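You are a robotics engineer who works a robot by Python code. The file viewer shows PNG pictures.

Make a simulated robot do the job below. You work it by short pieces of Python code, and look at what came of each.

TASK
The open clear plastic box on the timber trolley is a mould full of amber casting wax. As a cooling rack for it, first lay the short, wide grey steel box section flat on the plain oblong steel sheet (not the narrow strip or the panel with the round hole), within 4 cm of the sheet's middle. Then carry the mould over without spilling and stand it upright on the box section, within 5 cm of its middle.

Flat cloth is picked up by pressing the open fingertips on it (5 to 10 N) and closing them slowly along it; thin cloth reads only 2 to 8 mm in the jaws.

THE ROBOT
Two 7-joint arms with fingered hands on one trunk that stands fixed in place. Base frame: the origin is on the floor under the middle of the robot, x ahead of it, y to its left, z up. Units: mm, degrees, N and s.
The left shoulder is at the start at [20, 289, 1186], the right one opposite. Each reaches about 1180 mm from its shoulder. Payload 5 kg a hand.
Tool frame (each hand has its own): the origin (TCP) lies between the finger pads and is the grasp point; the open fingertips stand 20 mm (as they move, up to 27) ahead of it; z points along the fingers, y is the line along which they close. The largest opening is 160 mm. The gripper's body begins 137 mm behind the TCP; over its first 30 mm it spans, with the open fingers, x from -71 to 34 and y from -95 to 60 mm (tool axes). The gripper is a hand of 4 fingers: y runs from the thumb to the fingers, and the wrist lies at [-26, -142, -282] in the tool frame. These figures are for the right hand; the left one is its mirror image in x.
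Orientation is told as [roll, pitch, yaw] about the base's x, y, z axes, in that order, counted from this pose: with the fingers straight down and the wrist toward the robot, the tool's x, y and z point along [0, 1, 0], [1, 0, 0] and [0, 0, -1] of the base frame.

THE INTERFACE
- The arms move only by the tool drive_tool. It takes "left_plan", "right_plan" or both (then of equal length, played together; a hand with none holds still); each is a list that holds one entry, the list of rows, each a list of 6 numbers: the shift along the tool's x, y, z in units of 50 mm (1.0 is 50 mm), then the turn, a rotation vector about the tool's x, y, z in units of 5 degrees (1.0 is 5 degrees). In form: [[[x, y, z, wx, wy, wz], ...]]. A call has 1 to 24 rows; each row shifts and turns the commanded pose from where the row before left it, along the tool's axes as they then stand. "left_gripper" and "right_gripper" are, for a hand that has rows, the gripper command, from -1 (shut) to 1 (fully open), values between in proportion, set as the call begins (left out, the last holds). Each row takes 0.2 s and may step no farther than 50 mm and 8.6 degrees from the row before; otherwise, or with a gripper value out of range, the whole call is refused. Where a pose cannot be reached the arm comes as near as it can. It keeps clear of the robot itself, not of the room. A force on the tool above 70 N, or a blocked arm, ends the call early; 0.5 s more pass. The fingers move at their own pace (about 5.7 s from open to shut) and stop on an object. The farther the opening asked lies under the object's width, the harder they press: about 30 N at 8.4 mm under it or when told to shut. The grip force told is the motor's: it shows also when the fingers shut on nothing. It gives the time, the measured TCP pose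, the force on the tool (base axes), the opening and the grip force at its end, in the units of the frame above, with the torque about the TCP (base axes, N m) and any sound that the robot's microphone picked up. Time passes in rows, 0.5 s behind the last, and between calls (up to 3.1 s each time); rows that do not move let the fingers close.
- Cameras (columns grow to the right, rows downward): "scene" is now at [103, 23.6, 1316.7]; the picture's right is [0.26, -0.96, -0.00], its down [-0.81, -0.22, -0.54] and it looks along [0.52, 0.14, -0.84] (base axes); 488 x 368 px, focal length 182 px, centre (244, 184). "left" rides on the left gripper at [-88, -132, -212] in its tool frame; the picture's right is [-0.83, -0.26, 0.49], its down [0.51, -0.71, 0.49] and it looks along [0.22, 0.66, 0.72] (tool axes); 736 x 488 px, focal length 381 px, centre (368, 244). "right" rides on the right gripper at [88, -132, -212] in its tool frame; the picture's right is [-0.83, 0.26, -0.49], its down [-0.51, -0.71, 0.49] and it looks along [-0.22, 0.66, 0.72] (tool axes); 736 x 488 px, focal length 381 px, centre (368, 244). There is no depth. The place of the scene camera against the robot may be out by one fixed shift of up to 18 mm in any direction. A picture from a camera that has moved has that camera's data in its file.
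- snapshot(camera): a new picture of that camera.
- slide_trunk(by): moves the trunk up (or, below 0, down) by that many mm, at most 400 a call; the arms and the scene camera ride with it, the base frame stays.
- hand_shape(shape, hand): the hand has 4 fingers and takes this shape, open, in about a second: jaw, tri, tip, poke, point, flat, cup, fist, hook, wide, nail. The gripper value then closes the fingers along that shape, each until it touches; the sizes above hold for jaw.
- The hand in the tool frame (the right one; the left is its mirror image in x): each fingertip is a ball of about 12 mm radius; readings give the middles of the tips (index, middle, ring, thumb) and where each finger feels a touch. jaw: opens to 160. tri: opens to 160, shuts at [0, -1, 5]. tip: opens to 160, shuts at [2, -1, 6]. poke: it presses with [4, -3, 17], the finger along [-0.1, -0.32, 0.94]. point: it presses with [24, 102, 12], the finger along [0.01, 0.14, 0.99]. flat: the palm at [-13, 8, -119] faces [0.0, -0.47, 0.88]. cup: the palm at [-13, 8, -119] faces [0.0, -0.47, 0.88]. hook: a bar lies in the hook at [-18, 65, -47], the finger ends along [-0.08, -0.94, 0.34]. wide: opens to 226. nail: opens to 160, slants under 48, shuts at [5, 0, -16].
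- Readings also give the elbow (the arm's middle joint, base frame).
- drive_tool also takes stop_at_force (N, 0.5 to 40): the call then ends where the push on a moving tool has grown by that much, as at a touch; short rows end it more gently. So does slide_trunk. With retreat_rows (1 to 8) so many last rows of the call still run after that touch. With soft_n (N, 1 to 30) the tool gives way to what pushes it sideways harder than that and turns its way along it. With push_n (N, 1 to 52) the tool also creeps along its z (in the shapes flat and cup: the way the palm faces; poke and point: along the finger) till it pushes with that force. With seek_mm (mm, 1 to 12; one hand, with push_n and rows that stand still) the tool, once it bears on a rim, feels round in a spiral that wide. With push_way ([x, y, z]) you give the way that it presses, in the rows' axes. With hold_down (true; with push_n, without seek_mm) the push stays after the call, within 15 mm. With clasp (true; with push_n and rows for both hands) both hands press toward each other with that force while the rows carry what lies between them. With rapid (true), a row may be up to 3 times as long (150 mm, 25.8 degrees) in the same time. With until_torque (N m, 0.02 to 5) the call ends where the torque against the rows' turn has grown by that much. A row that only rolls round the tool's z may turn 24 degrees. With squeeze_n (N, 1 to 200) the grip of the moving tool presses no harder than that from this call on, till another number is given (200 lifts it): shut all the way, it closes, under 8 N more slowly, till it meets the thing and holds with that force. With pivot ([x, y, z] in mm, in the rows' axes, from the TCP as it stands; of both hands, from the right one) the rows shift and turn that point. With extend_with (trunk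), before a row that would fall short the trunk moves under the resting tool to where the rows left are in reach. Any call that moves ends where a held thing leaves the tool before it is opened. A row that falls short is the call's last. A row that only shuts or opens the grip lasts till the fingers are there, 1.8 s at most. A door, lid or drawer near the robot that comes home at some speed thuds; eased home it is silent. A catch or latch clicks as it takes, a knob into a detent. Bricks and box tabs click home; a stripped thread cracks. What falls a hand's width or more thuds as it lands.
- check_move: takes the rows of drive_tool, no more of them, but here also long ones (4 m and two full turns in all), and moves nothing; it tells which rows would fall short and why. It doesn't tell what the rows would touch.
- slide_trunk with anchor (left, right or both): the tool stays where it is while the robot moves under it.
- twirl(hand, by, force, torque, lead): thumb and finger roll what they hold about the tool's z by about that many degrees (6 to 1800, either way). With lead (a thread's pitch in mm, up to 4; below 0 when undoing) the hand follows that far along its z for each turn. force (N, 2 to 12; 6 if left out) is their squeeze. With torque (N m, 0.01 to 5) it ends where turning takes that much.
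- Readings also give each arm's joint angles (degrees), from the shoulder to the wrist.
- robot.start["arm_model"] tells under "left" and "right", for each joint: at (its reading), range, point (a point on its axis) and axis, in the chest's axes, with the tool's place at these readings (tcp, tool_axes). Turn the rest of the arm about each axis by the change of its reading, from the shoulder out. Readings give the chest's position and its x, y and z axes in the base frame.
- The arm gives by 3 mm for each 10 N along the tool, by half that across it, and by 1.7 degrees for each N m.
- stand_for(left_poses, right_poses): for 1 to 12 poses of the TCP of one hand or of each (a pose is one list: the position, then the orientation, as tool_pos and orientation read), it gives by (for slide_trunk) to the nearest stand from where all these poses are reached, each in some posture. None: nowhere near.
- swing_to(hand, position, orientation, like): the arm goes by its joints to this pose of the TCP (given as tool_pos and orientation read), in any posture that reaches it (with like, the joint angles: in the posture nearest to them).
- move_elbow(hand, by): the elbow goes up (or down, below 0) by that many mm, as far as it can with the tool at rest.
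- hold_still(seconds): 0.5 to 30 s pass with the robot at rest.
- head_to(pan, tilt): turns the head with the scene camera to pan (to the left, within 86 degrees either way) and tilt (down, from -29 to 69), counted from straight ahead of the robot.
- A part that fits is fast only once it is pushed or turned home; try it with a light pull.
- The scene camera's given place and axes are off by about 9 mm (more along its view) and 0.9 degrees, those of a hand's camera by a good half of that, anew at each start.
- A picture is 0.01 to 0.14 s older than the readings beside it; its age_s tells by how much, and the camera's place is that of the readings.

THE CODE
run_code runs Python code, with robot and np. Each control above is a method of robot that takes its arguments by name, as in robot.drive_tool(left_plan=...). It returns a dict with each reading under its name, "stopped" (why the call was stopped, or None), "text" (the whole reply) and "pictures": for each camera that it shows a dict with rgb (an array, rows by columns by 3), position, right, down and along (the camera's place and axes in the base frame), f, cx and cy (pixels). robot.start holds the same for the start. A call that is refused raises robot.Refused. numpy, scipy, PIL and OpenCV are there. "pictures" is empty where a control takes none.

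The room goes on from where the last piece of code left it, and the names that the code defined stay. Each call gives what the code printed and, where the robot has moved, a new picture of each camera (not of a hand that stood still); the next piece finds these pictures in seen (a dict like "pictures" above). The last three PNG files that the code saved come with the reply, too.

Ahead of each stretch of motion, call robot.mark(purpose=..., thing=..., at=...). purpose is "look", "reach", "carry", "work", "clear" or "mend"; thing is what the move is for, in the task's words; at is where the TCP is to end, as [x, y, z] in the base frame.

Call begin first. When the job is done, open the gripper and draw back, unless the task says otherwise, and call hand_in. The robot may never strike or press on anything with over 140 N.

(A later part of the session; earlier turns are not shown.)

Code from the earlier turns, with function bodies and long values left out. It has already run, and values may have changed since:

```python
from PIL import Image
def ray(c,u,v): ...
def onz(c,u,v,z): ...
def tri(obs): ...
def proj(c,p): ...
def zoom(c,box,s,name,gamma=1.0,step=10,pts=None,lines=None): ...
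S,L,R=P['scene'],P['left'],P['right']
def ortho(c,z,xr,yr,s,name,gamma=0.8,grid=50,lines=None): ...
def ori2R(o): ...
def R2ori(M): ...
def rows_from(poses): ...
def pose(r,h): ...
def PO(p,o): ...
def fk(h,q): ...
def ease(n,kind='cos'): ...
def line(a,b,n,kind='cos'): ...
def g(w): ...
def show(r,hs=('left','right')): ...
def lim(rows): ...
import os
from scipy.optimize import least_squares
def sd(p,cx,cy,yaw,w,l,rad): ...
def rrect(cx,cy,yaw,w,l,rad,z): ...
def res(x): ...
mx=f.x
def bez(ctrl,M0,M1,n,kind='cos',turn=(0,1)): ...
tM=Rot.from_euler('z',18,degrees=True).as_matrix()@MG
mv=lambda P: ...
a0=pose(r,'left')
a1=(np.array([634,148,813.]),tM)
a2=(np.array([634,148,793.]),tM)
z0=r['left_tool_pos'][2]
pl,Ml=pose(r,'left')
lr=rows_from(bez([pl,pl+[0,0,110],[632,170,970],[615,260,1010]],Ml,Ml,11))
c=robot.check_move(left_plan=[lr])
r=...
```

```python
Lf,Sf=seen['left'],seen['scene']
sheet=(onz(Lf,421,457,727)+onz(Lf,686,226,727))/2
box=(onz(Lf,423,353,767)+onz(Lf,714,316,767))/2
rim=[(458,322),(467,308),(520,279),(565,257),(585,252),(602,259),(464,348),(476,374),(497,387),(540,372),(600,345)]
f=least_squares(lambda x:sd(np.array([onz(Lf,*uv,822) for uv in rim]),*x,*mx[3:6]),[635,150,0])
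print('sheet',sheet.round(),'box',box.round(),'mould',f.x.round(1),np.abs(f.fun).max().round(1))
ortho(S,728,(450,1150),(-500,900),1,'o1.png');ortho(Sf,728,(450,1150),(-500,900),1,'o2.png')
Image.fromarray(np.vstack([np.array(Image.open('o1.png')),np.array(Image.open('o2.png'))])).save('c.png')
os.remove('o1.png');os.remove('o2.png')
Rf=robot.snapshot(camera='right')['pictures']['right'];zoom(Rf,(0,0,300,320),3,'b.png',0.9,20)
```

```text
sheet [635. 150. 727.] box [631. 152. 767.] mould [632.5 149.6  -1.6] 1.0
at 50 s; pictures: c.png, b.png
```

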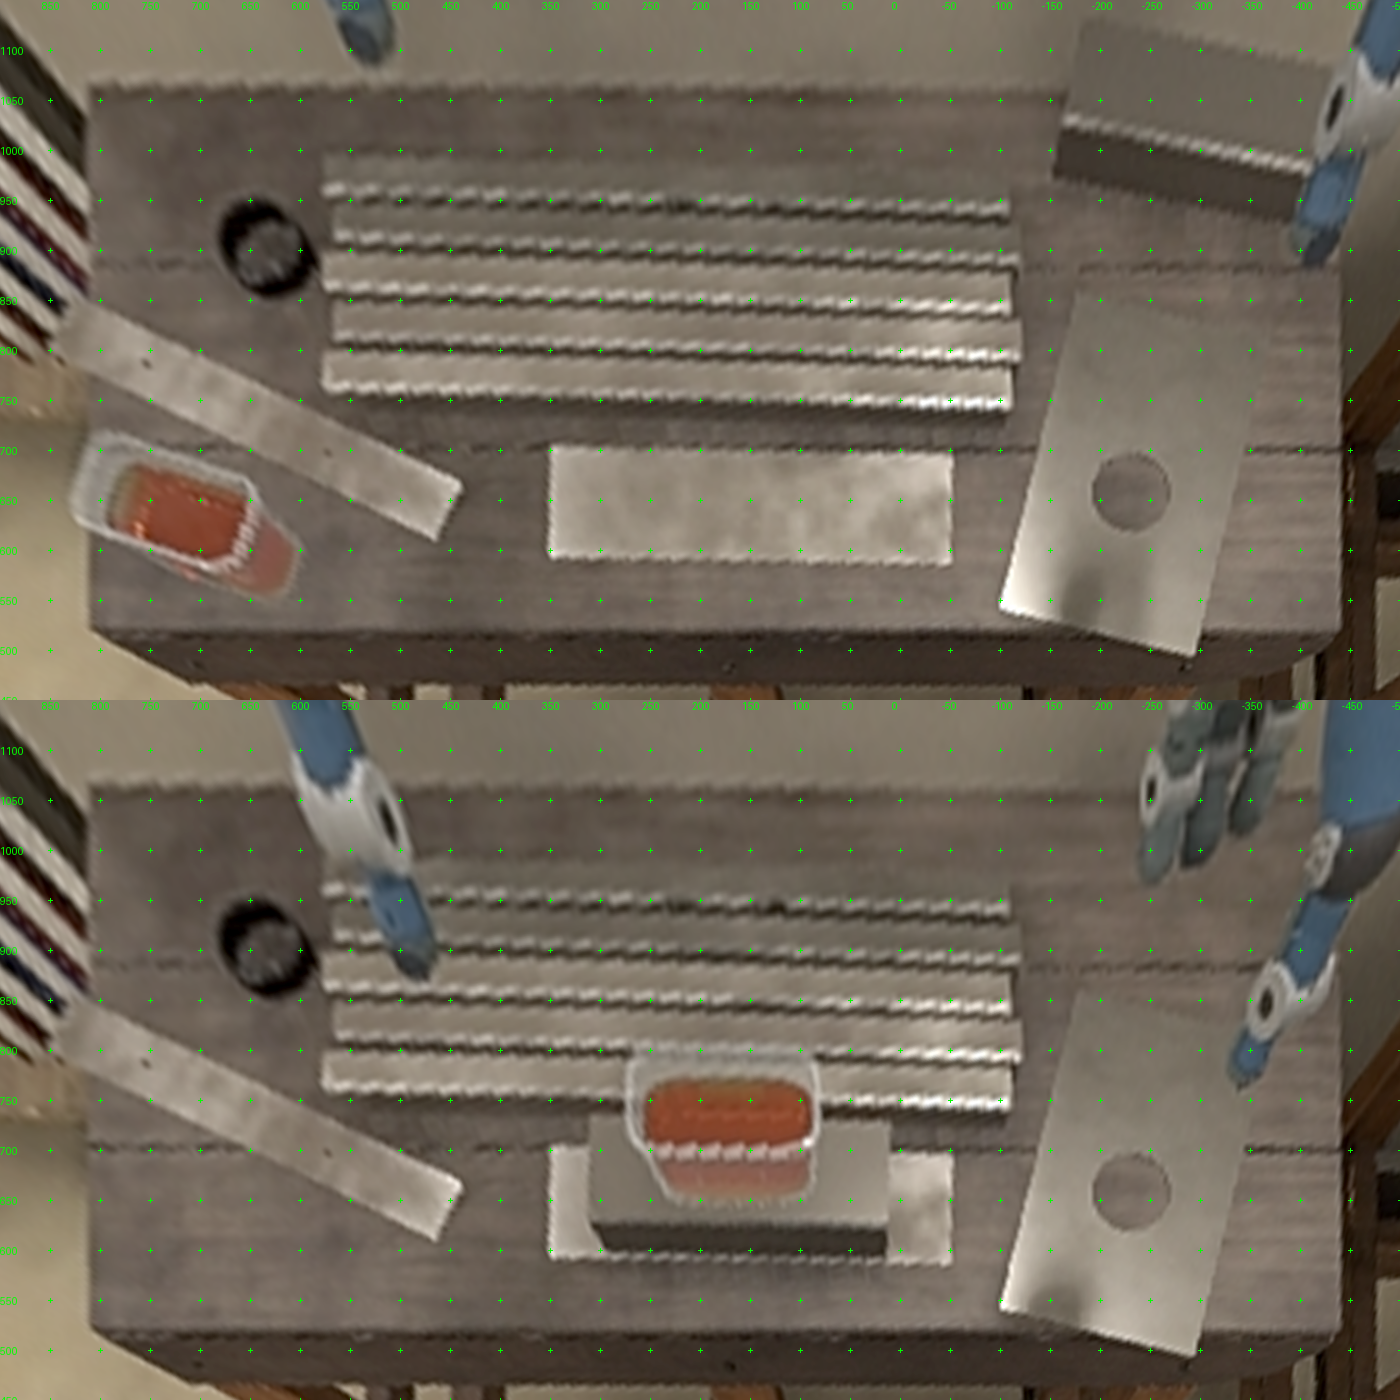

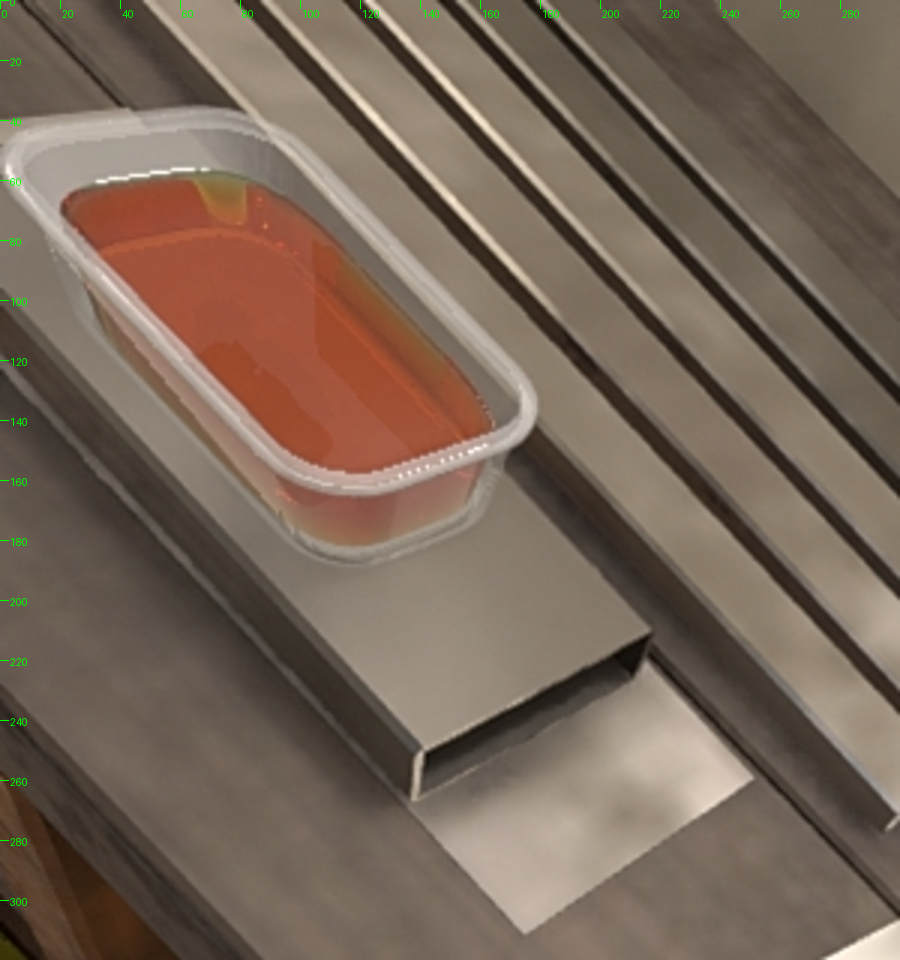

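Request:
hand_in()

```text
Handed in.
```

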